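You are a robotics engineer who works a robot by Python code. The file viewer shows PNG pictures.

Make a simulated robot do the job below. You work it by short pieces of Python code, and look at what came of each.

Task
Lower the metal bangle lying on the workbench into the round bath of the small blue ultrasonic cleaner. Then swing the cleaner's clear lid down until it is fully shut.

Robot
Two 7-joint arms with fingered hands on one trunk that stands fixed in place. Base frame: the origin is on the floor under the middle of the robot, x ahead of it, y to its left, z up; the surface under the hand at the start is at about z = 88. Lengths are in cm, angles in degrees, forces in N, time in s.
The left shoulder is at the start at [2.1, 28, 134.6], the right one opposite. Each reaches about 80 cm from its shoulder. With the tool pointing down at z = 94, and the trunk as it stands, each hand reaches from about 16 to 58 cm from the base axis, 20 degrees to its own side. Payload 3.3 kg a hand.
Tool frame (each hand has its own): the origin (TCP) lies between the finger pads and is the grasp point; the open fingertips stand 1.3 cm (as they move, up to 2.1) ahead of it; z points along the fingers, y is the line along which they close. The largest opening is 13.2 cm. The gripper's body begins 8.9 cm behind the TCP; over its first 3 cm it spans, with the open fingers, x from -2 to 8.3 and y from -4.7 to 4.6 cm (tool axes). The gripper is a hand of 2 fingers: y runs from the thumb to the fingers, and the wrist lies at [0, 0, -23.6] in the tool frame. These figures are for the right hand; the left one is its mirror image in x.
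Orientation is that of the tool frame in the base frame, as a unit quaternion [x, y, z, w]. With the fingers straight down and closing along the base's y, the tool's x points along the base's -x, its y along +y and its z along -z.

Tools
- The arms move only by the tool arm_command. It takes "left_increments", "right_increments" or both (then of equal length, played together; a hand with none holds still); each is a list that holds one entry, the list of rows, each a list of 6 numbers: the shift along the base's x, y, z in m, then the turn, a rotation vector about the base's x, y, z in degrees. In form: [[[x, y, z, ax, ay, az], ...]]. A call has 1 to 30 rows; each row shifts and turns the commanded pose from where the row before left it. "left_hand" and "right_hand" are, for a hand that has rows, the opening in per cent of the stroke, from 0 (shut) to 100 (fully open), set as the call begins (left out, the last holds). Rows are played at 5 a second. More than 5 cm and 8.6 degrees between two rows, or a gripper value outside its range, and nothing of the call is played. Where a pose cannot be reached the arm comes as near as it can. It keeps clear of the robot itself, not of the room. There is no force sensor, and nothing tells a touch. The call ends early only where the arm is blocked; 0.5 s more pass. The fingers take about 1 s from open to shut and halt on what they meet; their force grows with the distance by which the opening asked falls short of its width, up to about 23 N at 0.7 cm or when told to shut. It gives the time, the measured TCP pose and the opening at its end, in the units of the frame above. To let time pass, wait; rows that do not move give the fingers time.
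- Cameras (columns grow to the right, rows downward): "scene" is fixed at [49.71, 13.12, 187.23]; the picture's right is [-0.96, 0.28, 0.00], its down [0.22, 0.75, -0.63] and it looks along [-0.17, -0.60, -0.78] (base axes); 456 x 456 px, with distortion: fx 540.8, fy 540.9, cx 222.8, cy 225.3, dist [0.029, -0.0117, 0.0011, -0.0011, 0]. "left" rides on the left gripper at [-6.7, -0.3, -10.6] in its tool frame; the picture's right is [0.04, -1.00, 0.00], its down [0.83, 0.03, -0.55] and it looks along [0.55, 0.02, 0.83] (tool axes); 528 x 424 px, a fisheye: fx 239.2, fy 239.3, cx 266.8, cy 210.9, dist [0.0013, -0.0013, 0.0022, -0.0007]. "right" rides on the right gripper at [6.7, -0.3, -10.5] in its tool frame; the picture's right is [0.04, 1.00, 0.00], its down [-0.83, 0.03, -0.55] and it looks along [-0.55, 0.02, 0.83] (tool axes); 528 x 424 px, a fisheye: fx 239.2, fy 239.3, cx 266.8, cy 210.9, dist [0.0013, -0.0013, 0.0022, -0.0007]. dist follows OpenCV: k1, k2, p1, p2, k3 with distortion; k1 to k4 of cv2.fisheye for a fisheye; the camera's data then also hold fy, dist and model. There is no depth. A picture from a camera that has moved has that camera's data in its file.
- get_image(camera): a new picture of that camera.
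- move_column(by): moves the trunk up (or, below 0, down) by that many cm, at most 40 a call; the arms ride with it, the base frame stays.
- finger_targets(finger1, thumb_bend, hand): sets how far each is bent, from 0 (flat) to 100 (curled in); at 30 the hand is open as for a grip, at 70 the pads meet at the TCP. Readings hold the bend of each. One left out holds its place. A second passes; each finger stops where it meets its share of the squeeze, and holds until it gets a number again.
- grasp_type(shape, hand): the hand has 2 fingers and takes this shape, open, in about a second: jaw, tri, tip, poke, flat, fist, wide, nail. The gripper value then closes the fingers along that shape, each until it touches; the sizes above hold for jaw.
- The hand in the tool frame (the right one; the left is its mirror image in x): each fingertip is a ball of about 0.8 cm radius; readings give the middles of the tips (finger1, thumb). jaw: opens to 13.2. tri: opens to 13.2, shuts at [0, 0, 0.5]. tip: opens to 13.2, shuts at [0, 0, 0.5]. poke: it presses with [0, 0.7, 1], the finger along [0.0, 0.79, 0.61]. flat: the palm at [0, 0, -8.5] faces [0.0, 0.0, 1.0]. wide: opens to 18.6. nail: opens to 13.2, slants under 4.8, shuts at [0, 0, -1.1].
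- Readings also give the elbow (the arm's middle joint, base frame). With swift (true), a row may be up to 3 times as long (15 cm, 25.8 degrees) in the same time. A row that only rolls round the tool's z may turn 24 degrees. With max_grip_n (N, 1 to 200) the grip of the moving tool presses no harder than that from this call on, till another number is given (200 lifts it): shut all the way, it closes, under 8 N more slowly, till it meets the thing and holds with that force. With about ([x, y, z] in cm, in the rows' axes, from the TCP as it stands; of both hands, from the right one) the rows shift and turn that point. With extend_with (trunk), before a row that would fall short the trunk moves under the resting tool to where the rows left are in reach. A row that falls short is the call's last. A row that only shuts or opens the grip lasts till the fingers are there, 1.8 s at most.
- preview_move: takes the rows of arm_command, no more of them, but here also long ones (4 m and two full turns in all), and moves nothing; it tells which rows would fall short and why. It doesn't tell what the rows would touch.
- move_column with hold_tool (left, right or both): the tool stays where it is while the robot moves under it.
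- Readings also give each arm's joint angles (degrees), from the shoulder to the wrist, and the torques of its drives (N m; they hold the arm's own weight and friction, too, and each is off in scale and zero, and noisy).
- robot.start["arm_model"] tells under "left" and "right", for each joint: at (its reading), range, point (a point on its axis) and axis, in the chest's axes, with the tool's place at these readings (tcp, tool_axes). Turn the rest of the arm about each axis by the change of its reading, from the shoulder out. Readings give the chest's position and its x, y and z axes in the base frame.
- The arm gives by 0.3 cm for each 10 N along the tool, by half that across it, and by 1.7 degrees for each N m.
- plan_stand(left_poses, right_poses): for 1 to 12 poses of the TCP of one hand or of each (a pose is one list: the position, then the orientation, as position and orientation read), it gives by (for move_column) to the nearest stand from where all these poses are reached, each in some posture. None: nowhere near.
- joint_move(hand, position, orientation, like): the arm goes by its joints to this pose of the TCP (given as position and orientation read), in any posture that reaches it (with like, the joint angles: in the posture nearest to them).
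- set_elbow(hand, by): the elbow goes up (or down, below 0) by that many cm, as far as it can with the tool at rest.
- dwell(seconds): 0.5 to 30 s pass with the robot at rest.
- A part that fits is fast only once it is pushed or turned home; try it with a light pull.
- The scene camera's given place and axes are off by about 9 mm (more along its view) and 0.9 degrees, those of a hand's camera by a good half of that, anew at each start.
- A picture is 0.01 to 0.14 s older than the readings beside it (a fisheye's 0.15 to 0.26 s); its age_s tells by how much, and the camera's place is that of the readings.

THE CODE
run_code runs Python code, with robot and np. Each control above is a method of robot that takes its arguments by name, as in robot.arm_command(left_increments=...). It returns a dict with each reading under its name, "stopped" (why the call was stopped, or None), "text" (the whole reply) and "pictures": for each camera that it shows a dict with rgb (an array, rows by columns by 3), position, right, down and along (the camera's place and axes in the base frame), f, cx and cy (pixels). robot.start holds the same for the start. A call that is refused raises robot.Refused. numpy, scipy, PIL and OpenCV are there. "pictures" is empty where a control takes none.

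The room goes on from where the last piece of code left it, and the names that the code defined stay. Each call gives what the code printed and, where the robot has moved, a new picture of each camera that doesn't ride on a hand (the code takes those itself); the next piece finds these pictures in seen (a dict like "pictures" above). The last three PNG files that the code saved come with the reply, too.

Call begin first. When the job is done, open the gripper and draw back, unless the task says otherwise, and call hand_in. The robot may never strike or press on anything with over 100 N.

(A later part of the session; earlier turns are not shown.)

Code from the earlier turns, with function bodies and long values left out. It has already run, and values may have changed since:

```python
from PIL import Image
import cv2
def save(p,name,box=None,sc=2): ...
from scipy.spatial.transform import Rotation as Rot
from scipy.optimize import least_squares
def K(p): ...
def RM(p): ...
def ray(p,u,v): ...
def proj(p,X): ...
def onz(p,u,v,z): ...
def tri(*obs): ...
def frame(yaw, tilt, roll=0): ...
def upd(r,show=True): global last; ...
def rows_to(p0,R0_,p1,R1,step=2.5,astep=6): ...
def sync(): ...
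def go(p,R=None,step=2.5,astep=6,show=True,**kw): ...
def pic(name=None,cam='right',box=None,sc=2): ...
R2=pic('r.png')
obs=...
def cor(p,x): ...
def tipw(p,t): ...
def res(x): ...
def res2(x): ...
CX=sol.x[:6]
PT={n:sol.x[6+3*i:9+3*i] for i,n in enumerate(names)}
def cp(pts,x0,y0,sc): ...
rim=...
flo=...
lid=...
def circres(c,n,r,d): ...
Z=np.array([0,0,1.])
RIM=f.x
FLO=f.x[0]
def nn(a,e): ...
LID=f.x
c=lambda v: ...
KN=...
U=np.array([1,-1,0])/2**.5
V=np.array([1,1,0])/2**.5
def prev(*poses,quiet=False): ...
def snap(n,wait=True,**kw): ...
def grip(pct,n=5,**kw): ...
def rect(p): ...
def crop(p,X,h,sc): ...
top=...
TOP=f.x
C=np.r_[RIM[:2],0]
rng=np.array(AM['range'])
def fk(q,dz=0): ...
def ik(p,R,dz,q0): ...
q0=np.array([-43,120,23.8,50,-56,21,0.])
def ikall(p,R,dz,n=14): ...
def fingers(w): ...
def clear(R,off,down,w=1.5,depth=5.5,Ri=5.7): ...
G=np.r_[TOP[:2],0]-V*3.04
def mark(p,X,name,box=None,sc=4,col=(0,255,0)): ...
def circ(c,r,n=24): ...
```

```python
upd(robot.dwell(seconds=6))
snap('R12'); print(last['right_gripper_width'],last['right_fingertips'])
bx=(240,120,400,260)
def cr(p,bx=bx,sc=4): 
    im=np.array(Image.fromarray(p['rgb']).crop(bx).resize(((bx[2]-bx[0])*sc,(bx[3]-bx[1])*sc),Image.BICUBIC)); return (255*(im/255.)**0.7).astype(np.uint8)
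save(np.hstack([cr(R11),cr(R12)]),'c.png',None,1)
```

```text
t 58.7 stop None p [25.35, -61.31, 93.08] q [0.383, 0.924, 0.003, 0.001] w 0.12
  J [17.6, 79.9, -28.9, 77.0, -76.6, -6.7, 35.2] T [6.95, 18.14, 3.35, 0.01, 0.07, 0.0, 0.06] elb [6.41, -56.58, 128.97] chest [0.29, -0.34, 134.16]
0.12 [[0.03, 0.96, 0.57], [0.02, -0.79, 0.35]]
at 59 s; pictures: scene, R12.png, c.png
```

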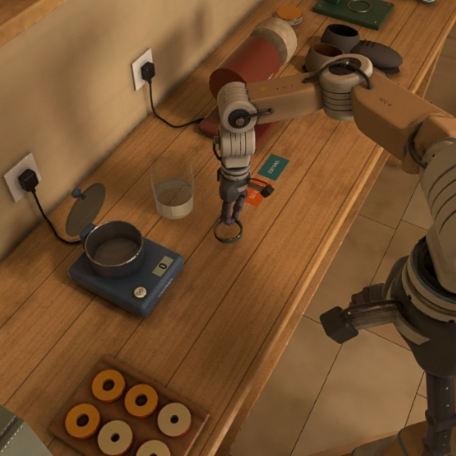

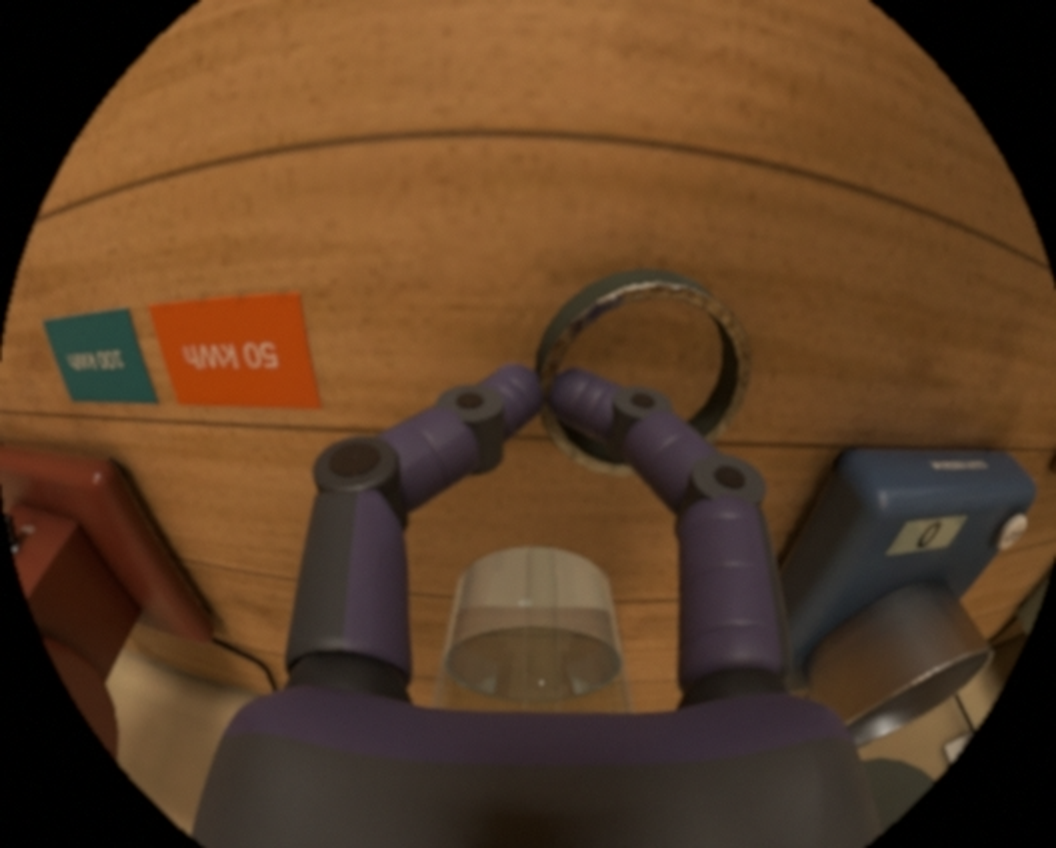

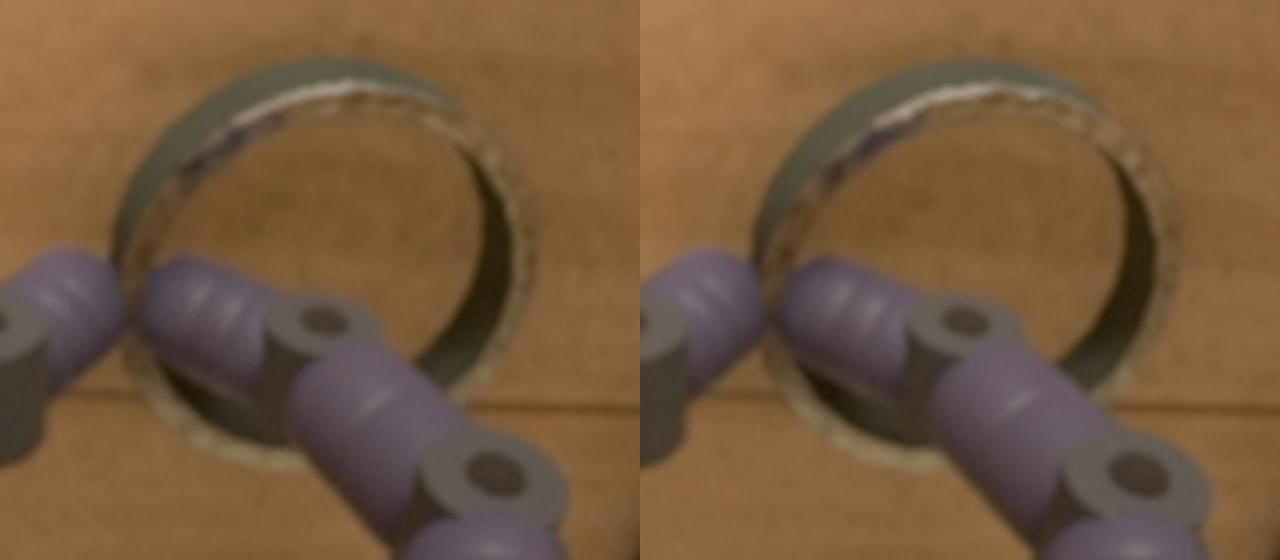

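```python
def ringfit(name,pts,x0=None):
    p=globals()[name]
    def r(x):
        c=tipw(p,x[:3]); n=p['tR'].apply(Rot.from_rotvec([x[3],x[4],0],degrees=True).apply([0,0,-1]))
        return circres(c,n,3.04,{name:pts})
    f=least_squares(r,[0,3,.5,0,0] if x0 is None else x0); print(f.x,f.fun); return f.x
RG=ringfit('R12',cp([(a-640,b) for a,b in [(985,100),(870,143),(800,220),(775,280),(1090,122),(1150,190),(1165,270),(1140,360),(930,458),(830,432),(785,378)]],240,120,4))
go(G-U*1+Z*103,frame(-45,0),step=1.2)
print(robot.preview_move(right_increments=[[[0,0,0,0,0,0]]])['text'])
P1=np.array([38,-50,106.])
prev((P1,frame(-35,15,-45)),(C-nn(-30,0)*5+Z*106,frame(-30,25,-90)),(C+nn(-30,0)*1.5+Z*104,frame(-30,25,-90)),(C+nn(-30,0)*2+Z*96,frame(-30,22,-90)))
for dz in (-8,-12,-16):
  for t in (20,23,26):
    o=[ik(C+nn(-30,0)*2+Z*z,frame(-30,t,-90),dz,q0) for z in (95,99,104)]
    print(dz,t,[(np.round(q).astype(int).tolist(),round(float(e),2)) for q,e in o])
```

```text
[ 0.19  3.41  0.23  4.62 -0.23] [ 0.04 -0.01 -0.05 -0.01  0.03 -0.05 -0.05  0.08 -0.09  0.06  0.03]
t 61.1 stop None p [24.89, -60.59, 101.41] q [0.381, 0.925, 0.003, 0.0] w 0.12
  J [18.8, 90.0, -24.1, 89.0, -84.4, 0.1, 43.9] T [7.03, 17.02, 3.76, -0.64, 0.01, 0.03, -0.01] elb [5.04, -56.98, 134.34] chest [0.37, -0.44, 134.57]
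!! err 1.5959283176764085 0.4119933125434465 time_s: 61.1
left_position: [28.16, -1.88, 140.65]
left_orientation: [0.0, 1.0, 0.001, -0.001]
left_gripper_width: 13.18
left_shape: jaw
left_bend: [30.0, 30.0]
left_fingertips: [[0.05, 7.46, 0.46], [0.04, -7.51, 0.49]]
left_joint angles: [167.6, -19.2, -129.1, 64.7, -37.7, 93.2, -74.3]
left_joint torques: [5.95, 7.85, -0.83, -5.55, -0.03, 0.03, -0.01]
left_elbow: [9.69, 16.14, 160.28]
right_position: [24.89, -60.59, 101.41]
right_orientation: [0.381, 0.925, 0.003, 0.0]
right_gripper_width: 0.12
right_shape: jaw
right_bend: [70.0, 70.0]
right_fingertips: [[0.03, 0.96, 0.57], [0.02, -0.79, 0.35]]
right_joint angles: [18.8, 90.0, -24.1, 89.0, -84.4, 0.1, 43.9]
right_joint torques: [7.03, 17.02, 3.76, -0.64, 0.01, 0.03, -0.01]
right_elbow: [5.04, -56.98, 134.34]
right hand out of reach, approached as far as the arm can: row 8 (row 8: joint 5 at its end (1 is at the shoulder); short by 0.6 cm and 0.0 degrees)
right joints allow a turn about the tool's z of: [120.0, -210.0]
trunk travel left (down, up): [-62.7, 13.4]
chest position: [0.37, -0.44, 134.57]
chest axes: [[1.0, 0.0, -0.005], [0.0, 1.0, 0.003], [0.005, -0.003, 1.0]]
every row is in reach
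right fingertips at the last pose, as now bent (base frame): [[25.4, -59.9, 100.9], [24.2, -61.1, 101.0]]
8 every row is in reach
right fingertips at the last pose, as now bent (base frame): [[54.1, -57.7, 95.2], [55.4, -58.4, 95.9]]
-8 20 [([-63, 144, 3, 67, -16, 22, -15], 3.35), ([-63, 144, 9, 60, -24, 28, -21], 1.63), ([-63, 144, 20, 50, -41, 34, -33], 0.57)]
-8 23 [([-63, 144, 3, 68, -16, 18, -14], 2.78), ([-63, 144, 9, 61, -23, 25, -20], 0.92), ([-62, 143, 19, 54, -39, 29, -31], 0.0)]
-8 26 [([-63, 144, 3, 70, -15, 14, -14], 2.28), ([-63, 144, 9, 63, -22, 21, -19], 0.26), ([-59, 141, 21, 60, -39, 22, -31], 0.0)]
-12 20 [([-63, 144, 9, 60, -24, 28, -21], 1.63), ([-63, 144, 17, 52, -37, 33, -30], 0.67), ([-63, 144, 31, 42, -56, 33, -47], 0.7)]
-12 23 [([-63, 144, 9, 61, -23, 25, -20], 0.92), ([-63, 143, 20, 54, -38, 28, -31], 0.0), ([-59, 144, 23, 50, -47, 32, -38], 0.0)]
-12 26 [([-63, 144, 9, 63, -22, 21, -19], 0.26), ([-61, 140, 21, 60, -38, 21, -30], 0.0), ([-55, 142, 21, 58, -43, 26, -33], 0.0)]
-16 20 [([-63, 144, 17, 52, -37, 33, -30], 0.67), ([-63, 144, 28, 44, -52, 34, -43], 0.59), ([-60, 144, 36, 39, -64, 31, -53], 1.44)]
-16 23 [([-63, 143, 20, 54, -38, 28, -31], 0.0), ([-59, 144, 21, 52, -44, 32, -35], 0.0), ([-60, 144, 38, 39, -65, 29, -54], 0.41)]
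-16 26 [([-61, 140, 21, 60, -38, 21, -30], 0.0), ([-56, 142, 20, 59, -41, 25, -32], 0.0), ([-52, 144, 21, 54, -48, 31, -37], 0.0)]
at 61 s; pictures: scene
```

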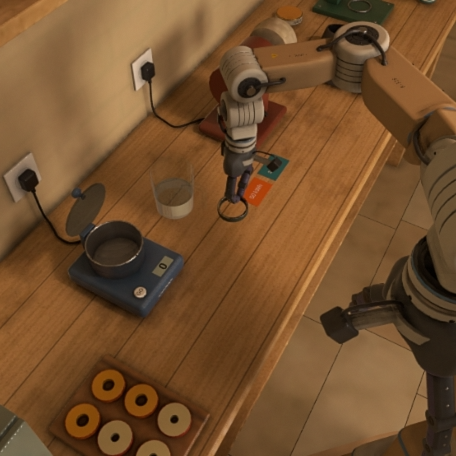

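```python
for t in (10,14,18,22):
    print(t); prev((P1,frame(-35,15,-45)),(C-nn(-30,0)*5+Z*106,frame(-30,25,-90)),(C+nn(-30,0)*1.5+Z*104,frame(-30,t+2,-90)),(C+nn(-30,0)*2+Z*99,frame(-30,t,-90)),(C+nn(-30,0)*2+Z*95,frame(-30,t,-90)))
```

```text
10
9 right hand would fall short: row 7, 8, 9 (row 7: joint 3 at its end (1 is at the shoulder); short by 0.8 cm and 2.0 degrees; the last pose is in reach with the trunk moved by -10.0 cm; with extend_with the robot looks for a place from which the rows are in reach)
right fingertips at the last pose, as now bent (base frame): [[54.0, -57.6, 94.3], [55.4, -58.4, 94.7]]
14
9 right hand would fall short: row 8, 9 (row 8: joint 3 at its end (1 is at the shoulder); short by 3.3 cm and 1.0 degrees; the last pose is in reach with the trunk moved by -5.0 cm; with extend_with the robot looks for a place from which the rows are in reach)
right fingertips at the last pose, as now bent (base frame): [[54.0, -57.6, 94.3], [55.4, -58.4, 94.8]]
18
9 right hand would fall short: row 9 (row 9: joint 3 at its end (1 is at the shoulder); short by 1.1 cm and 0.0 degrees; another posture of the arm reaches the last pose; with extend_with the robot looks for a place from which the rows are in reach)
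right fingertips at the last pose, as now bent (base frame): [[54.1, -57.6, 94.2], [55.4, -58.4, 94.8]]
22
9 every row is in reach
right fingertips at the last pose, as now bent (base frame): [[54.1, -57.7, 94.2], [55.4, -58.4, 94.9]]
at 61 s; pictures: scene
```

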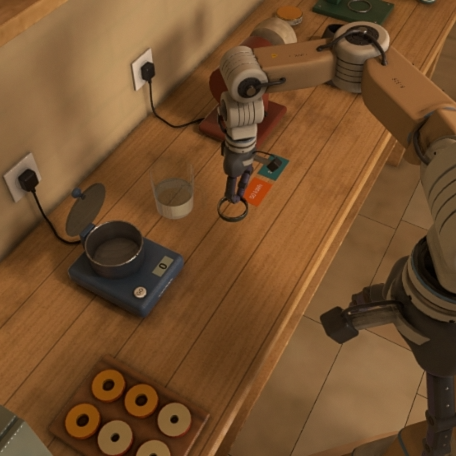

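```python
if prev((P1,frame(-35,15,-45))): go(P1,frame(-35,15,-45),step=1.2,astep=3.5)
r=upd(robot.move_column(by=-10,hold_tool='right')); print(r['text']); sync()
snap('R13')
for t in (10,14,18):
    print(t); prev((C-nn(-30,0)*7+Z*105,frame(-30,20,-90)),(C+nn(-30,0)*1.5+Z*103,frame(-30,t+2,-90)),(C+nn(-30,0)*2+Z*99,frame(-30,t,-90)),(C+nn(-30,0)*2+Z*95,frame(-30,t,-90)))
```

```text
3 every row is in reach
right fingertips at the last pose, as now bent (base frame): [[37.9, -49.2, 105.3], [38.1, -50.8, 105.7]]
t 65.4 stop None p [37.68, -49.91, 105.93] q [-0.086, 0.988, -0.081, 0.102] w 0.0
  J [-39.9, 123.6, 16.8, 110.1, -51.4, 0.0, 31.7] T [10.45, 10.55, 2.76, -2.31, 0.26, -0.19, 0.01] elb [14.84, -51.83, 145.93] chest [0.37, -0.3, 134.83]
t 67.4 stop None p [37.8, -49.97, 106.05] q [-0.087, 0.988, -0.08, 0.101] w 0.0
  J [-21.7, 127.2, 16.6, 109.9, -62.7, 13.9, 30.2] T [9.51, 11.37, 3.08, -2.75, 0.26, -0.31, 0.08] elb [12.01, -50.64, 140.61] chest [0.67, -0.21, 124.76]
time_s: 67.4
left_position: [28.28, -1.85, 130.68]
left_orientation: [0.0, 1.0, 0.002, -0.001]
left_gripper_width: 13.18
left_shape: jaw
left_bend: [30.0, 30.0]
left_fingertips: [[0.05, 7.46, 0.46], [0.04, -7.51, 0.49]]
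left_joint angles: [168.2, -15.0, -131.1, 69.9, -9.3, 90.6, -48.7]
left_joint torques: [6.14, 8.22, -0.19, -5.06, -0.15, -0.11, 0.02]
left_elbow: [10.19, 18.44, 151.39]
right_position: [37.8, -49.97, 106.05]
right_orientation: [-0.087, 0.988, -0.08, 0.101]
right_gripper_width: 0.0
right_shape: jaw
right_bend: [70.0, 70.0]
right_fingertips: [[-0.04, 0.81, 0.51], [0.03, -0.77, 0.46]]
right_joint angles: [-21.7, 127.2, 16.6, 109.9, -62.7, 13.9, 30.2]
right_joint torques: [9.51, 11.37, 3.08, -2.75, 0.26, -0.31, 0.08]
right_elbow: [12.01, -50.64, 140.61]
trunk travel left (down, up): [-52.7, 23.4]
chest position: [0.67, -0.21, 124.76]
chest axes: [[0.9999, 0.0, -0.0163], [0.0, 1.0, 0.0024], [0.0163, -0.0024, 0.9999]]
10
6 right hand would fall short: row 4, 5, 6 (row 4: joint 1, 2 at its end (1 is at the shoulder); short by 1.8 cm and 2.0 degrees; another posture of the arm reaches the last pose; with extend_with the robot looks for a place from which the rows are in reach)
right fingertips at the last pose, as now bent (base frame): [[54.1, -57.5, 94.2], [55.5, -58.4, 94.5]]
14
6 right hand would fall short: row 5, 6 (row 5: joint 1, 2 at its end (1 is at the shoulder); short by 4.1 cm and 2.0 degrees; another posture of the arm reaches the last pose; with extend_with the robot looks for a place from which the rows are in reach)
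right fingertips at the last pose, as now bent (base frame): [[54.1, -57.6, 94.2], [55.6, -58.4, 94.6]]
18
6 right hand would fall short: row 6 (row 6: joint 1, 2 at its end (1 is at the shoulder); short by 3.0 cm and 0.0 degrees; another posture of the arm reaches the last pose; with extend_with the robot looks for a place from which the rows are in reach)
right fingertips at the last pose, as now bent (base frame): [[54.2, -57.6, 94.1], [55.6, -58.4, 94.7]]
at 68 s; pictures: scene, R13.png
```

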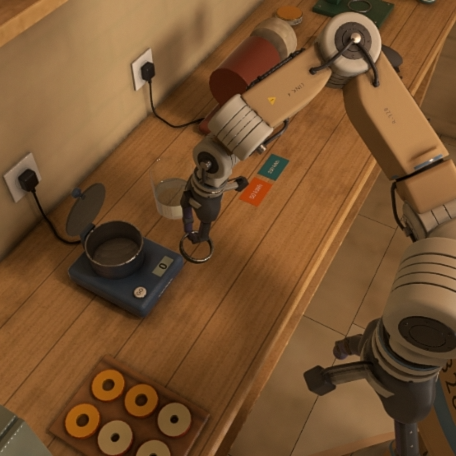

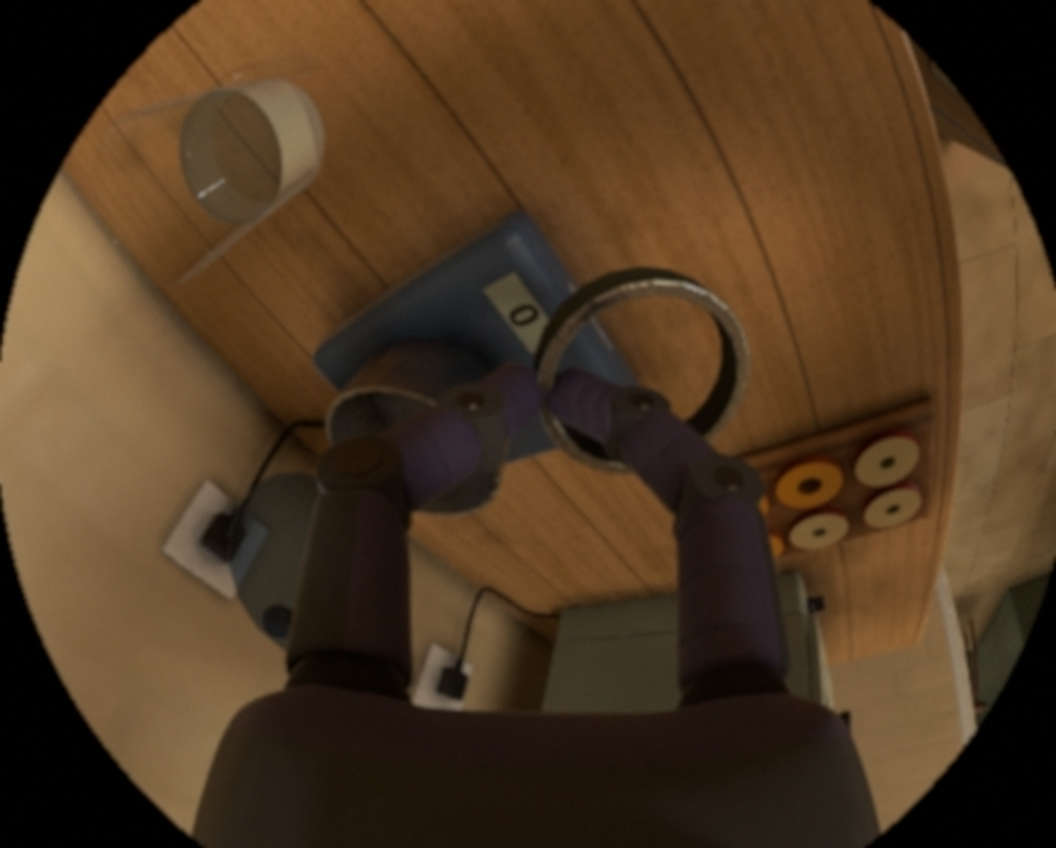

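```python
def ikm(p,R,dz,q0,m=1.0):
    def r(q):
        a,b,_=fk(q,dz); return np.r_[a-p,(b*R.inv()).as_rotvec(degrees=True)*0.5,(q-q0)*0.001]
    s=least_squares(r,np.clip(q0,rng[:,0]+m+.1,rng[:,1]-m-.1),bounds=(rng[:,0]+m,rng[:,1]-m),max_nfev=80); return s.x,np.linalg.norm(s.fun[:6])
print(fk(last['right_joint angles'],-9.7)[0],last['right_position'])
qB=np.array([100,34,-135,35,-60,30,-48.])
for dz in (-7,-10,-14):
  for t in (12,15,18,21):
    o=[ikm(C+nn(-30,0)*2+Z*z,frame(-30,t,-90),dz,qB) for z in (95,99,103)]
    print(dz,t,[(np.round(q).astype(int).tolist(),round(float(e),2)) for q,e in o])
```

```text
[ 37.57 -49.71 106.69] [37.8, -49.96, 106.0]
-7 12 [([89, 29, -146, 16, -47, 44, -47], 1.82), ([95, 30, -146, 18, -54, 44, -51], 1.85), ([101, 30, -146, 20, -60, 44, -55], 2.11)]
-7 15 [([89, 29, -146, 16, -46, 43, -46], 0.79), ([94, 30, -146, 18, -52, 43, -50], 0.79), ([100, 30, -146, 19, -58, 43, -54], 1.03)]
-7 18 [([91, 32, -144, 23, -45, 36, -44], 0.0), ([98, 32, -143, 26, -51, 36, -48], 0.0), ([102, 31, -146, 23, -55, 40, -51], 0.0)]
-7 21 [([94, 38, -133, 35, -48, 21, -48], 0.0), ([101, 39, -134, 38, -53, 22, -50], 0.0), ([106, 38, -135, 37, -58, 24, -52], 0.0)]
-10 12 [([93, 30, -146, 18, -52, 44, -50], 1.82), ([99, 30, -146, 20, -58, 44, -54], 2.02), ([105, 30, -146, 21, -64, 43, -58], 2.44)]
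-10 15 [([93, 29, -146, 17, -51, 43, -49], 0.77), ([99, 30, -146, 19, -57, 43, -53], 0.95), ([104, 30, -146, 21, -62, 43, -57], 1.36)]
-10 18 [([96, 32, -143, 25, -49, 36, -48], 0.0), ([102, 32, -146, 26, -53, 38, -49], 0.0), ([104, 30, -146, 20, -61, 42, -56], 0.28)]
-10 21 [([99, 39, -133, 37, -52, 21, -49], 0.0), ([105, 38, -135, 37, -56, 23, -51], 0.0), ([109, 36, -138, 35, -61, 27, -54], 0.0)]
-14 12 [([99, 30, -146, 20, -58, 44, -54], 2.02), ([105, 30, -146, 21, -64, 43, -58], 2.44), ([110, 30, -146, 22, -69, 43, -61], 3.07)]
-14 15 [([99, 30, -146, 19, -57, 43, -53], 0.95), ([104, 30, -146, 21, -62, 43, -57], 1.36), ([110, 30, -146, 22, -67, 42, -60], 1.98)]
-14 18 [([102, 32, -146, 26, -53, 38, -49], 0.0), ([104, 30, -146, 20, -61, 42, -56], 0.28), ([109, 30, -146, 21, -66, 41, -59], 0.89)]
-14 21 [([105, 38, -135, 37, -56, 23, -51], 0.0), ([109, 36, -138, 35, -61, 27, -54], 0.0), ([113, 32, -145, 30, -62, 36, -55], 0.0)]
at 68 s; pictures: none, as the robot has not moved
```

```python
r=upd(robot.move_column(by=-6,hold_tool='right')); sync()
D=nn(-30,0)
for t in (18,20,22):
    print(t); prev((C-D*7+Z*105,frame(-30,22,-90)),(C+D*1.5+Z*103.5,frame(-30,t+2,-90)),(C+D*2+Z*99,frame(-30,t,-90)),(C+D*2+Z*97,frame(-30,t,-90)),(C+D*2+Z*95,frame(-30,t,-90)))
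```

```text
t 69.5 stop None p [37.77, -50.0, 106.1] q [-0.087, 0.988, -0.08, 0.102] w 0.0
  J [-13.7, 131.4, 17.7, 105.9, -68.6, 23.3, 26.5] T [9.02, 10.76, 2.77, -2.96, 0.29, -0.32, 0.09] elb [10.43, -49.04, 137.23] chest [0.97, -0.27, 118.53]
18
7 every row is in reach
right fingertips at the last pose, as now bent (base frame): [[54.2, -57.6, 94.1], [55.6, -58.4, 94.6]]
20
7 every row is in reach
right fingertips at the last pose, as now bent (base frame): [[54.2, -57.6, 94.0], [55.6, -58.4, 94.6]]
22
7 every row is in reach
right fingertips at the last pose, as now bent (base frame): [[54.3, -57.6, 94.0], [55.6, -58.4, 94.7]]
at 70 s; pictures: scene
```

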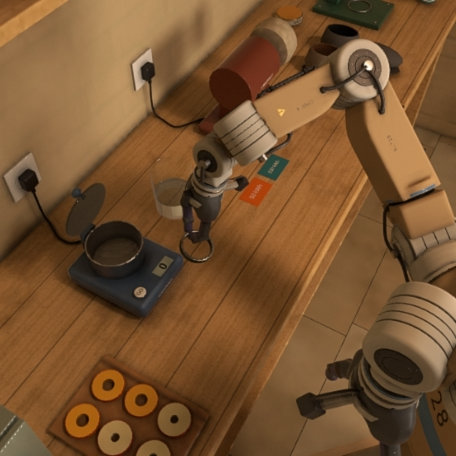

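```python
snap('R14')
go(C-D*9+Z*106,frame(-30,25,-90),step=1.2,astep=3.5); snap('R15')
go(C-D*4+Z*106,frame(-30,28,-90),step=1.2,astep=3.5); snap('R16')
def lidpts(L=None,n=24):
    L=LID if L is None else L
    nr=nn(L[4],L[5]); a=np.cross(nr,Z);a/=np.linalg.norm(a);b=np.cross(nr,a);t=np.arange(n)*2*np.pi/n
    return L[:3]+L[3]*(np.outer(np.cos(t),a)+np.outer(np.sin(t),b))
for n in ('R15','R16'):
    mark(globals()[n],np.r_[circ(RIM[:3],RIM[3]),lidpts(),[KN[0]]],n+'m.png',(60,60,400,330),3)
```

```text
t 73.7 stop None p [45.41, -52.49, 105.72] q [-0.485, 0.847, -0.188, 0.108] w 0.0
  J [-22.1, 135.7, 15.2, 97.5, -55.2, 15.5, -22.6] T [11.73, 11.39, 2.77, -3.33, 0.3, -0.47, 0.11] elb [13.59, -47.74, 137.05] chest [1.0, -0.28, 118.54]
t 75.8 stop None p [49.74, -55.06, 105.93] q [-0.485, 0.84, -0.211, 0.124] w 0.0
  J [-29.9, 137.2, 16.9, 85.3, -51.2, 16.3, -27.7] T [13.18, 9.87, 2.58, -3.59, 0.45, -0.51, 0.08] elb [16.08, -46.9, 135.82] chest [1.02, -0.28, 118.48]
at 76 s; pictures: scene, R16.png, R15m.png, R16m.png
```

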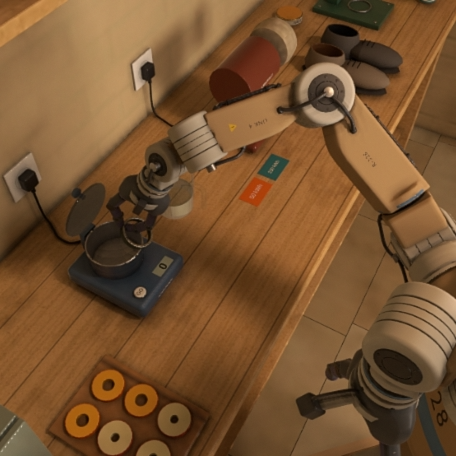

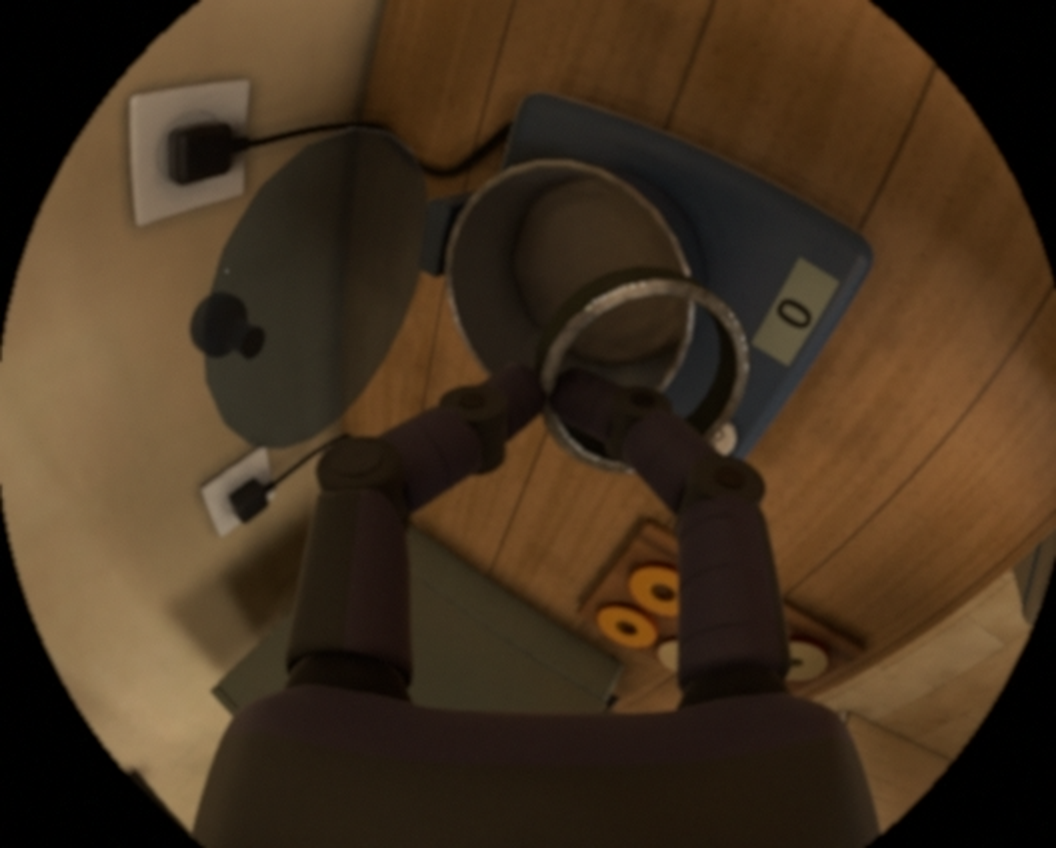

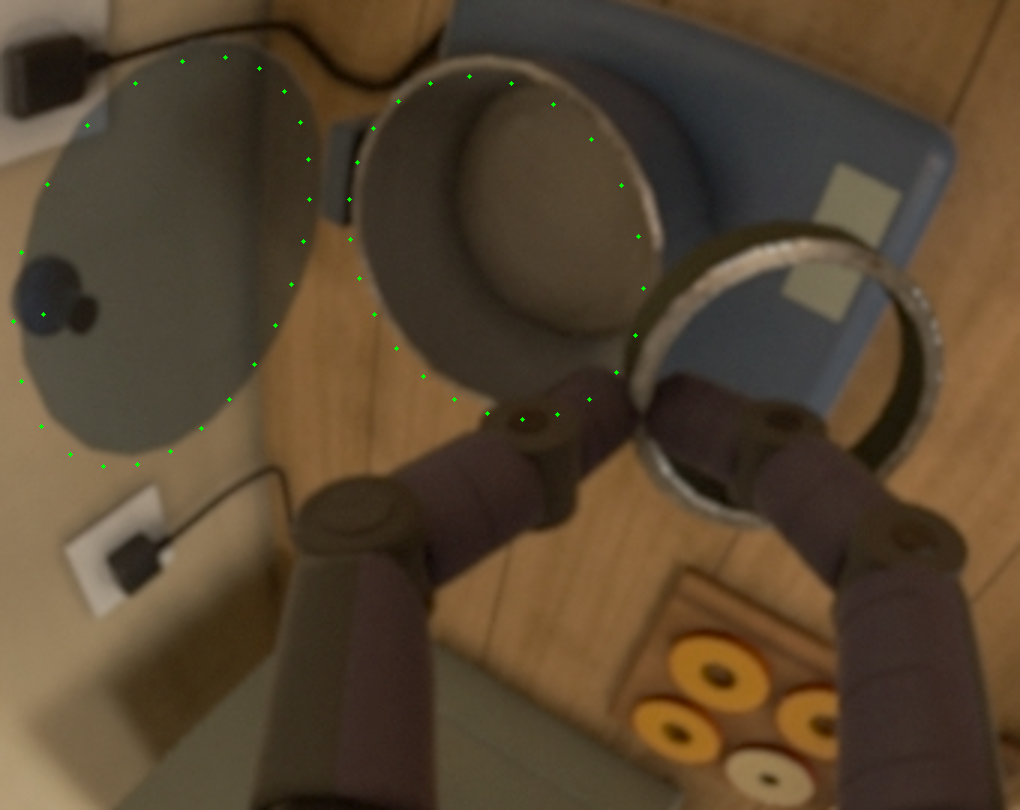

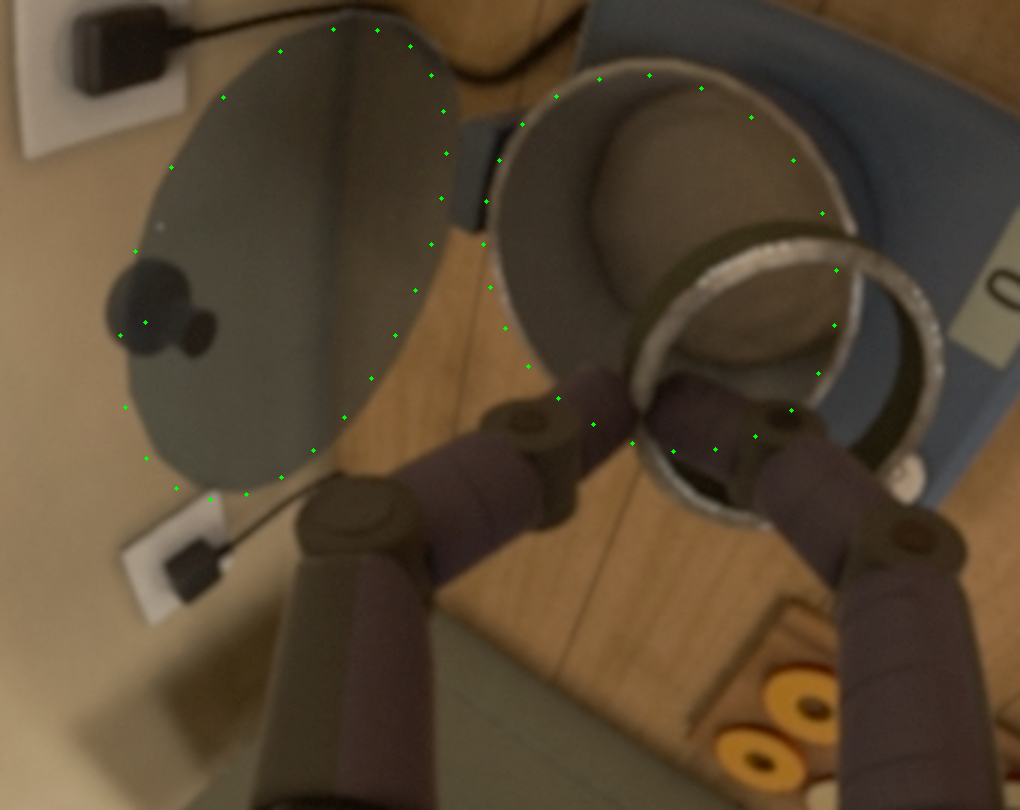

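```python
rim['R15']=cp([(490,62),(400,100),(357,200),(380,300),(440,375),(580,92),(640,180),(658,250)],60,60,3)
rim['R16']=cp([(660,65),(560,100),(503,170),(496,250),(530,350),(760,100),(835,190),(858,290),(835,380)],60,60,3)
lid['R15']=cp([(225,40),(300,75),(322,160),(300,280),(240,390),(130,454),(50,410),(19,340),(50,180),(130,75)],60,60,3)
lid['R16']=cp([(350,12),(440,55),(459,120),(432,280),(370,400),(235,491),(160,455),(128,375),(160,190),(250,65)],60,60,3)
flo['R15']=cp([(458,190),(480,268),(540,320),(600,337),(475,120)],60,60,3)
flo['R16']=cp([(590,210),(610,290),(620,125),(750,365),(690,352)],60,60,3)
top['R9']=cp([(600,215),(480,245),(345,430),(380,575),(555,657),(840,400),(790,280)],200,110,5)
def c2(pts,x0,y0,sc): return tuple(2*(np.array(cp([pts],x0,y0,sc)[0])+.25))
obs['R2']['knob']=c2((418,803),180,150,5);obs['R3']['knob']=c2((224,824),190,140,5);obs['R4']['knob']=c2((380,873),190,120,5)
obs['R15']=dict(knob=c2((48,296),60,60,3),E=c2((719,675),60,60,3)); 
obs['R15']=dict(knob=c2((48,296),60,60,3),C=c2((719,675),60,60,3),E=c2((677,732),60,60,3))
# identify the spools by projection
for n in 'ABCDEF': print(n,(proj(cor(R15,CX),PT[n])[0]-60+.5)*3,(proj(cor(R16,CX),PT[n])[0]-60+.5)*3)
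```

```text
A [920.1  775.86] [1003.77  807.11]
B [863.58 824.17] [938.91 851.9 ]
C [820.16 725.41] [910.82 755.73]
D [762.38 777.13] [842.49 803.52]
E [715.8  679.12] [811.04 707.83]
F [674.61 733.97] [757.59 758.85]
at 76 s; pictures: none, as the robot has not moved
```

```python
obs['R15']=dict(knob=c2((48,296),60,60,3),E=c2((719,675),60,60,3),F=c2((677,732),60,60,3),D=c2((769,778),60,60,3),C=c2((826,724),60,60,3))
obs['R16']=dict(knob=c2((149,307),60,60,3),E=c2((815,708),60,60,3),F=c2((761,761),60,60,3),disp=(794,313))
obs['R5']=dict(button=(883,465)); obs['R13']=dict(disp=(524,314),A=(887,461),C=(809,485),B=(893,508),D=(819,531))
obs['R2'].pop('bangle',None);obs['R0'].pop('bangle',None);obs['R1'].pop('bangle',None);obs['R4'].pop('bangle',None)
names=sorted({k for o in obs.values() for k in o}); PT['knob']=KN[0]
views=sorted(set(obs)|set(rim)|set(top)|set(lid))
def camv(v,x): 
    i=views.index(v); return cor(cor(globals()[v],x[:6]),x[OV+6*i:OV+6*i+6])
OP=6;OR=OP+3*len(names);OL=OR+5;OT=OL+6;OV=OT+4
def cres(x,c,n,r,d,cams):
    a=np.cross(n,[0.3,.5,.1]);a/=np.linalg.norm(a);b=np.cross(n,a);out=[]
    for v,pts in d.items():
        p=cams[v]; key=(v,id(d))
        if key not in NC: NC[key]=np.array([RM(p).T@ray(p,u,w)[1] for u,w in pts])
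        dd=NC[key]@RM(p).T; o=p['position']; X=o+dd*(((c-o)@n)/(dd@n))[:,None]; e=X-c; e/=np.linalg.norm(e,axis=1)[:,None]
        Q=c+r*e; T=np.cross(n,e); uv=proj(p,Q); tv=proj(p,Q+.01*T)-uv; tv/=np.linalg.norm(tv,axis=1)[:,None]
        df=np.array(pts)-uv; out+=list(df[:,0]*tv[:,1]-df[:,1]*tv[:,0])
    return np.array(out)
NC={}
def resall(x):
    cams={v:camv(v,x) for v in views}; r=[]
    for v,o in obs.items():
        P=np.array([x[OP+3*names.index(n):OP+3*names.index(n)+3] for n in o]); r+=list(((proj(cams[v],P)-(np.array(list(o.values()))/2-.25))/0.8).ravel())
    r+=list(cres(x,x[OR:OR+3],Z,x[OR+3],rim,cams)/.6)
    r+=list(cres(x,np.r_[x[OR:OR+2],x[OR+4]],Z,x[OR+3]-.15,flo,cams)/1.5)
    r+=list(cres(x,x[OL:OL+3],nn(x[OL+4],x[OL+5]),x[OL+3],lid,cams)/.9)
    r+=list(cres(x,x[OT:OT+3],Z,x[OT+3],top,cams)/.7)
    t=proj(cor(R2,x[:6]),[tipw(R2,[0.0,7.45,0.5]),tipw(R2,[0.0,-7.45,0.5])])-np.array([[387,202],[151.4,192.2]])
    pv=x[OV:].reshape(-1,6)/np.array([[.1,.1,.1,.25,.25,.25]])/np.array([2.5 if v in('R1','R2','R3','R4') else 1 for v in views])[:,None]
    return np.r_[r,t.ravel()/1.5,x[:3]/.6,x[3:6]/.6,pv.ravel(),(x[OT+2]-89.25)/.1]
x0=np.r_[CX,np.ravel([PT[n] for n in names]),RIM,FLO,LID,TOP,np.zeros(6*len(views))]
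sol=least_squares(resall,x0,max_nfev=15);x=sol.x; sd=np.sqrt(np.diag(np.linalg.inv(sol.jac.T@sol.jac)))
print(np.std(sol.fun));print('cam',x[:6],sd[:6]);print('rim',x[OR:OL],sd[OR:OL]);print('lid',x[OL:OT],sd[OL:OT]);print('top',x[OT:OV])
for i,n in enumerate(names): print(n,x[OP+3*i:OP+3*i+3])
for i,v in enumerate(views): print(v,x[OV+6*i:OV+6*i+6])
```

```text
0.5407842738164221
cam [ 0.07  0.09 -1.09 -0.57 -0.64 -0.22] [0.1  0.08 0.12 0.21 0.23 0.26]
rim [ 52.43 -57.01  98.44   5.81  92.66] [0.15 0.1  0.17 0.05 0.23]
lid [ 56.4  -60.97 105.63   6.14 134.66  -9.47] [0.18 0.12 0.15 0.06 0.47 0.44]
top [ 27.6  -59.24  89.25   3.01]
A [ 48.1  -21.32  90.18]
B [ 53.08 -15.72  90.08]
C [ 53.31 -26.22  89.98]
D [ 58.76 -21.06  90.18]
E [ 58.53 -30.89  90.18]
F [ 63.93 -25.53  90.07]
button [ 49.32 -46.78  93.82]
disp [ 43.61 -52.34  93.04]
knob [ 57.24 -61.87 109.94]
orange [ 16.59 -71.02  88.7 ]
teal [  9.68 -77.89  88.71]
R0 [-0.04  0.03 -0.02 -0.11 -0.2  -0.04]
R1 [-0.08  0.02  0.14  0.   -0.27  0.18]
R13 [-0.03  0.02 -0.01 -0.08 -0.05  0.05]
R15 [-0.02  0.08 -0.02 -0.2   0.05 -0.01]
R16 [ 0.01 -0.03  0.08  0.02  0.07  0.06]
R2 [-0.19 -0.19 -0.09  0.3  -0.54 -0.03]
R3 [ 0.   -0.1  -0.05  0.36  0.04  0.14]
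R4 [-0.08  0.03 -0.04 -0.03 -0.77 -0.12]
R5 [ 0.01 -0.03 -0.    0.09  0.04 -0.09]
R6 [ 0.    0.03 -0.02 -0.1   0.02  0.01]
R7 [ 0.01 -0.01  0.01  0.04 -0.02 -0.02]
R9 [-0.01 -0.01  0.02  0.07 -0.    0.01]
at 76 s; pictures: none, as the robot has not moved
```

```python
CX=x[:6].copy();RIM=x[OR:OR+4].copy();FLO=x[OR+4];LID=x[OL:OT].copy();KNB=x[OP+3*names.index('knob'):][:3].copy()
C=np.r_[RIM[:2],0]
RG=ringfit('R16',cp([(810,248),(720,270),(655,345),(641,385),(890,280),(930,340),(925,410),(750,520),(680,490),(652,455)],60,60,3))
def ringpts(g):
    Rg=Rot.from_rotvec([g[3],g[4],0],degrees=True); a=np.arange(36)*np.pi/18; o=np.c_[np.cos(a),np.sin(a),0*a]*3.27
    return g[:3]+Rg.apply(np.r_[o,o+[0,0,1.15]])
def clr(p,R,w=0.4,ring=True):
    P,Rr=fingers(w); 
    P=np.r_[P,[[0,-3.6,-10],[0,-3.6,-13],[1.1,-3.6,-11],[-1.1,-3.6,-11]]];Rr=np.r_[Rr,[1.2]*4]
    nf=len(P)
    if ring: rp=ringpts(RG);P=np.r_[P,rp];Rr=np.r_[Rr,np.zeros(len(rp))]
    P=R.apply(P)+p; rad=np.hypot(*(P-C)[:,:2].T); Ri=5.65
    d=np.where(P[:,2]<RIM[2],Ri-rad,np.hypot(np.maximum(0,np.abs(RIM[3]-rad)-.16),P[:,2]-RIM[2]))-Rr
    n=nn(LID[4],LID[5]);h=(P-LID[:3])@n; e=np.linalg.norm(P-LID[:3]-np.outer(h,n),axis=1)
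    dl=np.where(e<LID[3],h,np.hypot(h,e-LID[3]))-Rr-.15
    return np.array([d[:nf].min(),d[nf:].min() if ring else 9,dl.min(),(P[:,2]-Rr)[:nf].min(),P[nf:,2].min() if ring else 0])
W=np.cross(Z,D)
for z in (105,104,103,102,101,100,99,98,97,96,95):
    for t in (20,24,28):
        R=frame(-30,t,-90)
        b=max(((clr(C+D*a+W*w+Z*z,R),a,w) for a in np.arange(0,3.2,.2) for w in (-.3,0,.3,.6)),key=lambda q:q[0][:3].min())
        print(z,t,b[0],round(b[1],1),b[2])
```

```text
[ 0.5   3.07  0.7   3.78 -2.89] [ 0.    0.03 -0.03  0.01 -0.03  0.03 -0.01 -0.   -0.    0.01]
105 20 [  6.61   2.53   1.16 103.39 100.92] 0.0 0.6
105 24 [  6.6    2.27   1.5  103.34 100.57] 0.0 0.6
105 28 [  6.52   2.11   1.86 103.29 100.25] 0.0 0.6
104 20 [  5.85   1.56   1.33 102.39  99.92] 0.0 0.6
104 24 [  5.88   1.49   1.48 102.34  99.57] 0.2 0.6
104 28 [  5.78   1.68   1.65 102.29  99.25] 0.4 0.6
103 20 [  5.24   0.99   1.03 101.39  98.92] 0.4 0.3
103 24 [  5.12   1.35   1.26 101.34  98.57] 0.6 0.6
103 28 [  4.99   1.5    1.43 101.29  98.25] 0.8 0.6
102 20 [  4.21   0.97   0.89 100.39  97.92] 0.8 0.6
102 24 [  4.12   1.23   1.05 100.34  97.57] 1.0 0.6
102 28 [  4.13   1.44   1.41 100.29  97.25] 1.0 0.6
101 20 [ 3.42  0.99  0.87 99.39 96.92] 1.0 0.6
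101 24 [ 3.46  1.21  1.21 99.34 96.57] 1.0 0.6
101 28 [ 3.22  1.47  1.49 99.29 96.25] 1.0 0.3
100 20 [ 2.94  0.99  1.03 98.39 95.92] 1.0 0.6
100 24 [ 2.66  1.22  1.3  98.34 95.57] 1.0 0.3
100 28 [ 2.35  1.62  1.54 98.29 95.25] 1.2 0.6
99 20 [ 2.24  1.19  1.01 97.39 94.92] 1.2 0.6
99 24 [ 1.83  1.4   1.35 97.34 94.57] 1.2 0.6
99 28 [ 1.49  1.79  1.52 97.29 94.25] 1.4 0.6
98 20 [ 1.36  1.19  1.17 96.39 93.92] 1.2 0.6
98 24 [ 1.19  1.77  1.13 96.34 93.57] 1.6 0.6
98 28 [ 1.1   2.18  1.11 96.29 93.25] 2.0 0.6
97 20 [ 0.91  1.58  0.95 95.39 92.92] 1.6 0.6
97 24 [ 0.93  2.08  0.92 95.34 92.57] 2.0 0.6
97 28 [ 0.93  1.85  0.93 95.29 92.25] 2.2 0
96 20 [ 0.8   1.78  0.85 94.39 91.92] 1.8 0.3
96 24 [ 0.93  2.19  0.89 94.34 91.57] 2.2 0.6
96 28 [ 0.89  1.77  0.9  94.29 91.25] 2.4 0
95 20 [ 0.71  1.6   0.94 93.39 90.92] 1.8 0
95 24 [ 0.73  1.86  0.9  93.34 90.57] 2.2 0
95 28 [ 0.67  1.77  1.07 93.29 90.25] 2.4 0
at 76 s; pictures: none, as the robot has not moved
```

```python
sync()
def bp(a,z,t,w=.4): return (C+D*a+W*w+Z*z,frame(-30,t,-90))
path=[bp(0,105.5,27),bp(.7,103,26),bp(1.0,101,25),bp(1.2,99,23),bp(1.5,98,21),bp(1.7,97,20),bp(1.8,95.6,20)]
if prev(*path):
    for p,R in path[:3]:
        go(p,R,step=.6,astep=2); print(p); 
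    snap('R17')
    mark(R17,np.r_[circ(RIM[:3],RIM[3]),lidpts(),[KNB]],'m.png',(60,60,440,360),3)
    print(clr(R17['tp'],R17['tR']))
```

```text
7 every row is in reach
right fingertips at the last pose, as now bent (base frame): [[53.5, -57.1, 94.7], [54.8, -57.9, 95.2]]
t 78.0 stop None p [52.49, -56.65, 105.24] q [-0.486, 0.843, -0.203, 0.111] w 0.0
  J [-38.3, 141.3, 16.9, 72.1, -48.4, 23.4, -31.1] T [14.75, 8.62, 1.95, -3.89, 0.43, -0.49, 0.08] elb [19.6, -45.66, 134.62] chest [0.98, -0.24, 118.63]
[ 52.63 -56.66 105.5 ]
t 79.5 stop None p [53.16, -57.02, 102.81] q [-0.486, 0.844, -0.196, 0.113] w 0.04
  J [-42.5, 140.7, 17.2, 70.0, -45.7, 23.1, -30.7] T [15.24, 8.43, 1.87, -3.92, 0.34, -0.47, 0.08] elb [20.62, -45.72, 133.31] chest [0.98, -0.26, 118.63]
[ 53.24 -57.01 103.  ]
t 80.8 stop None p [53.35, -57.17, 100.84] q [-0.489, 0.845, -0.19, 0.106] w 0.04
  J [-45.7, 140.8, 17.4, 68.6, -44.3, 23.3, -30.5] T [15.5, 7.97, 1.92, -3.93, 0.35, -0.43, 0.03] elb [21.38, -45.83, 132.03] chest [0.98, -0.25, 118.63]
[ 53.5  -57.16 101.  ]
[ 3.28  1.16  1.4  99.17 96.33]
at 81 s; pictures: scene, R17.png, m.png
```

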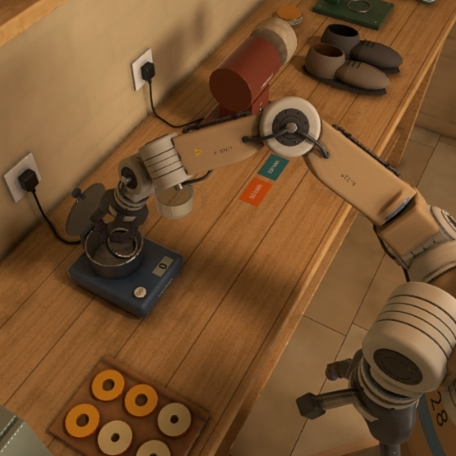

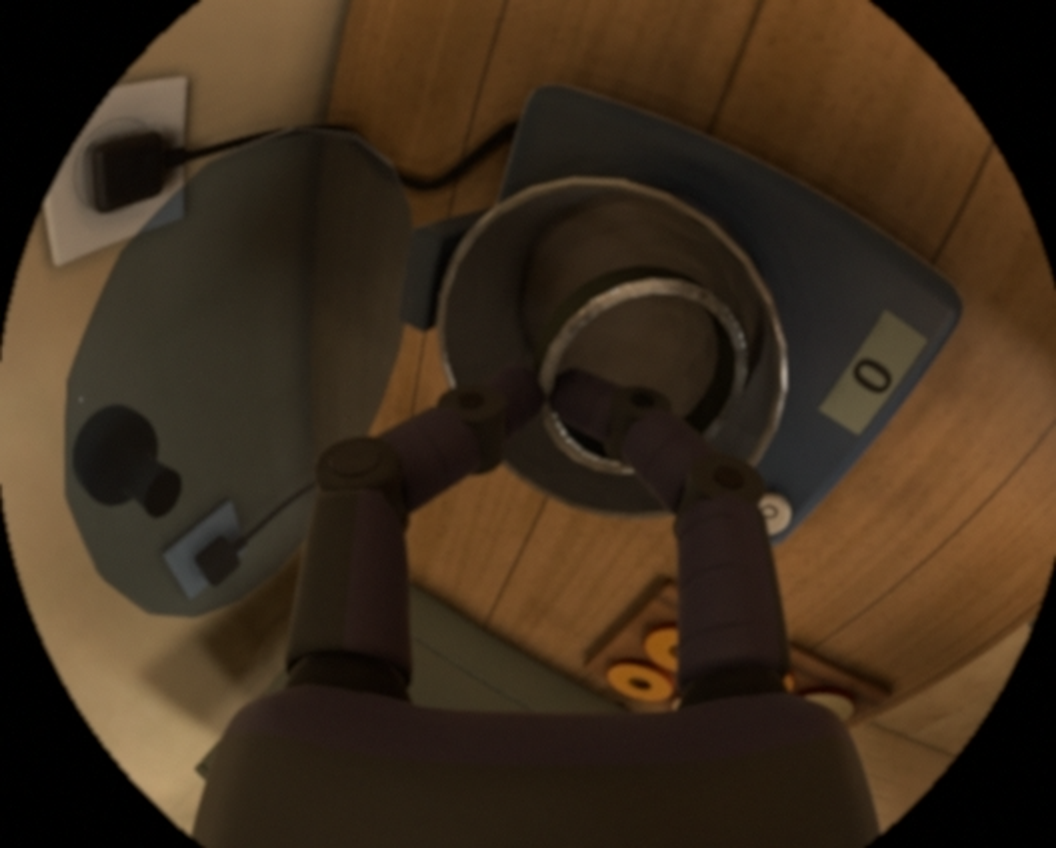

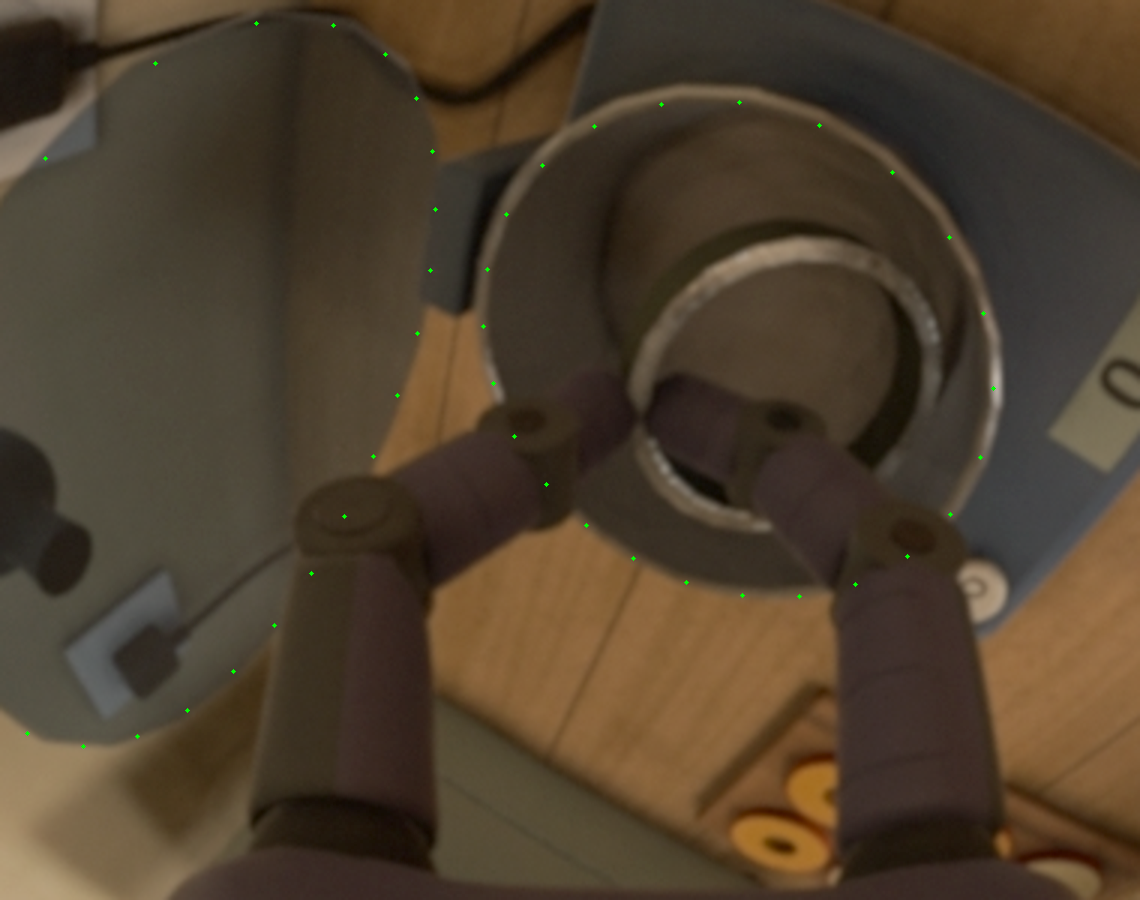

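```python
sync()
for p,R in [bp(1.2,99,23),bp(1.55,98,21)]: go(p,R,step=.5,astep=1.5)
ims=[cr(snap('t'),(240,110,420,270),3)]
for z in (97.5,97.1,96.7):
    go(*bp(1.7,z,20),step=.3,astep=1); snap('t'); ims.append(cr(t,(240,110,420,270),3)); print(clr(t['tp'],t['tR']),last['right_fingertips'])
save(np.vstack([np.hstack(ims[:2]),np.hstack(ims[2:])]),'c.png',None,1)
```

```text
t 82.5 stop None p [53.58, -57.26, 98.94] q [-0.489, 0.85, -0.17, 0.099] w 0.03
  J [-50.3, 141.8, 17.6, 63.8, -42.8, 27.0, -30.7] T [15.63, 8.12, 1.37, -4.16, 0.29, -0.35, 0.03] elb [22.89, -45.39, 130.94] chest [1.0, -0.25, 118.63]
t 83.6 stop None p [54.14, -57.53, 98.05] q [-0.491, 0.852, -0.157, 0.092] w 0.03
  J [-54.0, 143.2, 17.2, 58.3, -41.8, 31.3, -31.4] T [16.56, 6.43, 1.45, -4.06, 0.35, -0.42, 0.08] elb [23.86, -45.07, 129.85] chest [0.99, -0.26, 118.63]
t 84.8 stop None p [54.13, -57.53, 97.34] q [-0.493, 0.853, -0.15, 0.088] w 0.03
  J [-55.9, 144.0, 17.0, 56.1, -41.3, 33.1, -31.4] T [16.6, 6.43, 1.28, -4.1, 0.4, -0.38, 0.08] elb [24.29, -44.5, 129.18] chest [1.01, -0.25, 118.63]
[ 1.22  1.73  0.74 95.74 93.26] [[-0.05, 0.79, 0.56], [-0.02, -0.77, 0.41]]
t 86.1 stop None p [54.11, -57.57, 97.05] q [-0.492, 0.853, -0.151, 0.088] w 0.08
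  J [-56.3, 143.8, 17.2, 56.2, -40.9, 32.6, -31.3] T [16.14, 5.87, 1.24, -4.08, 0.36, -0.36, 0.05] elb [24.18, -44.68, 129.17] chest [1.0, -0.25, 118.63]
[ 1.05  1.72  0.77 95.45 92.97] [[-0.05, 0.79, 0.56], [-0.02, -0.77, 0.41]]
t 87.5 stop None p [54.19, -57.43, 96.69] q [-0.492, 0.853, -0.151, 0.088] w 0.1
  J [-56.7, 143.6, 17.3, 56.3, -40.6, 32.2, -31.1] T [16.63, 7.2, 1.27, -4.11, 0.25, -0.36, 0.07] elb [24.55, -44.67, 128.93] chest [1.0, -0.25, 118.63]
[ 0.87  1.72  0.87 95.1  92.62] [[-0.05, 0.79, 0.56], [-0.02, -0.77, 0.41]]
at 88 s; pictures: scene, t.png, c.png
```

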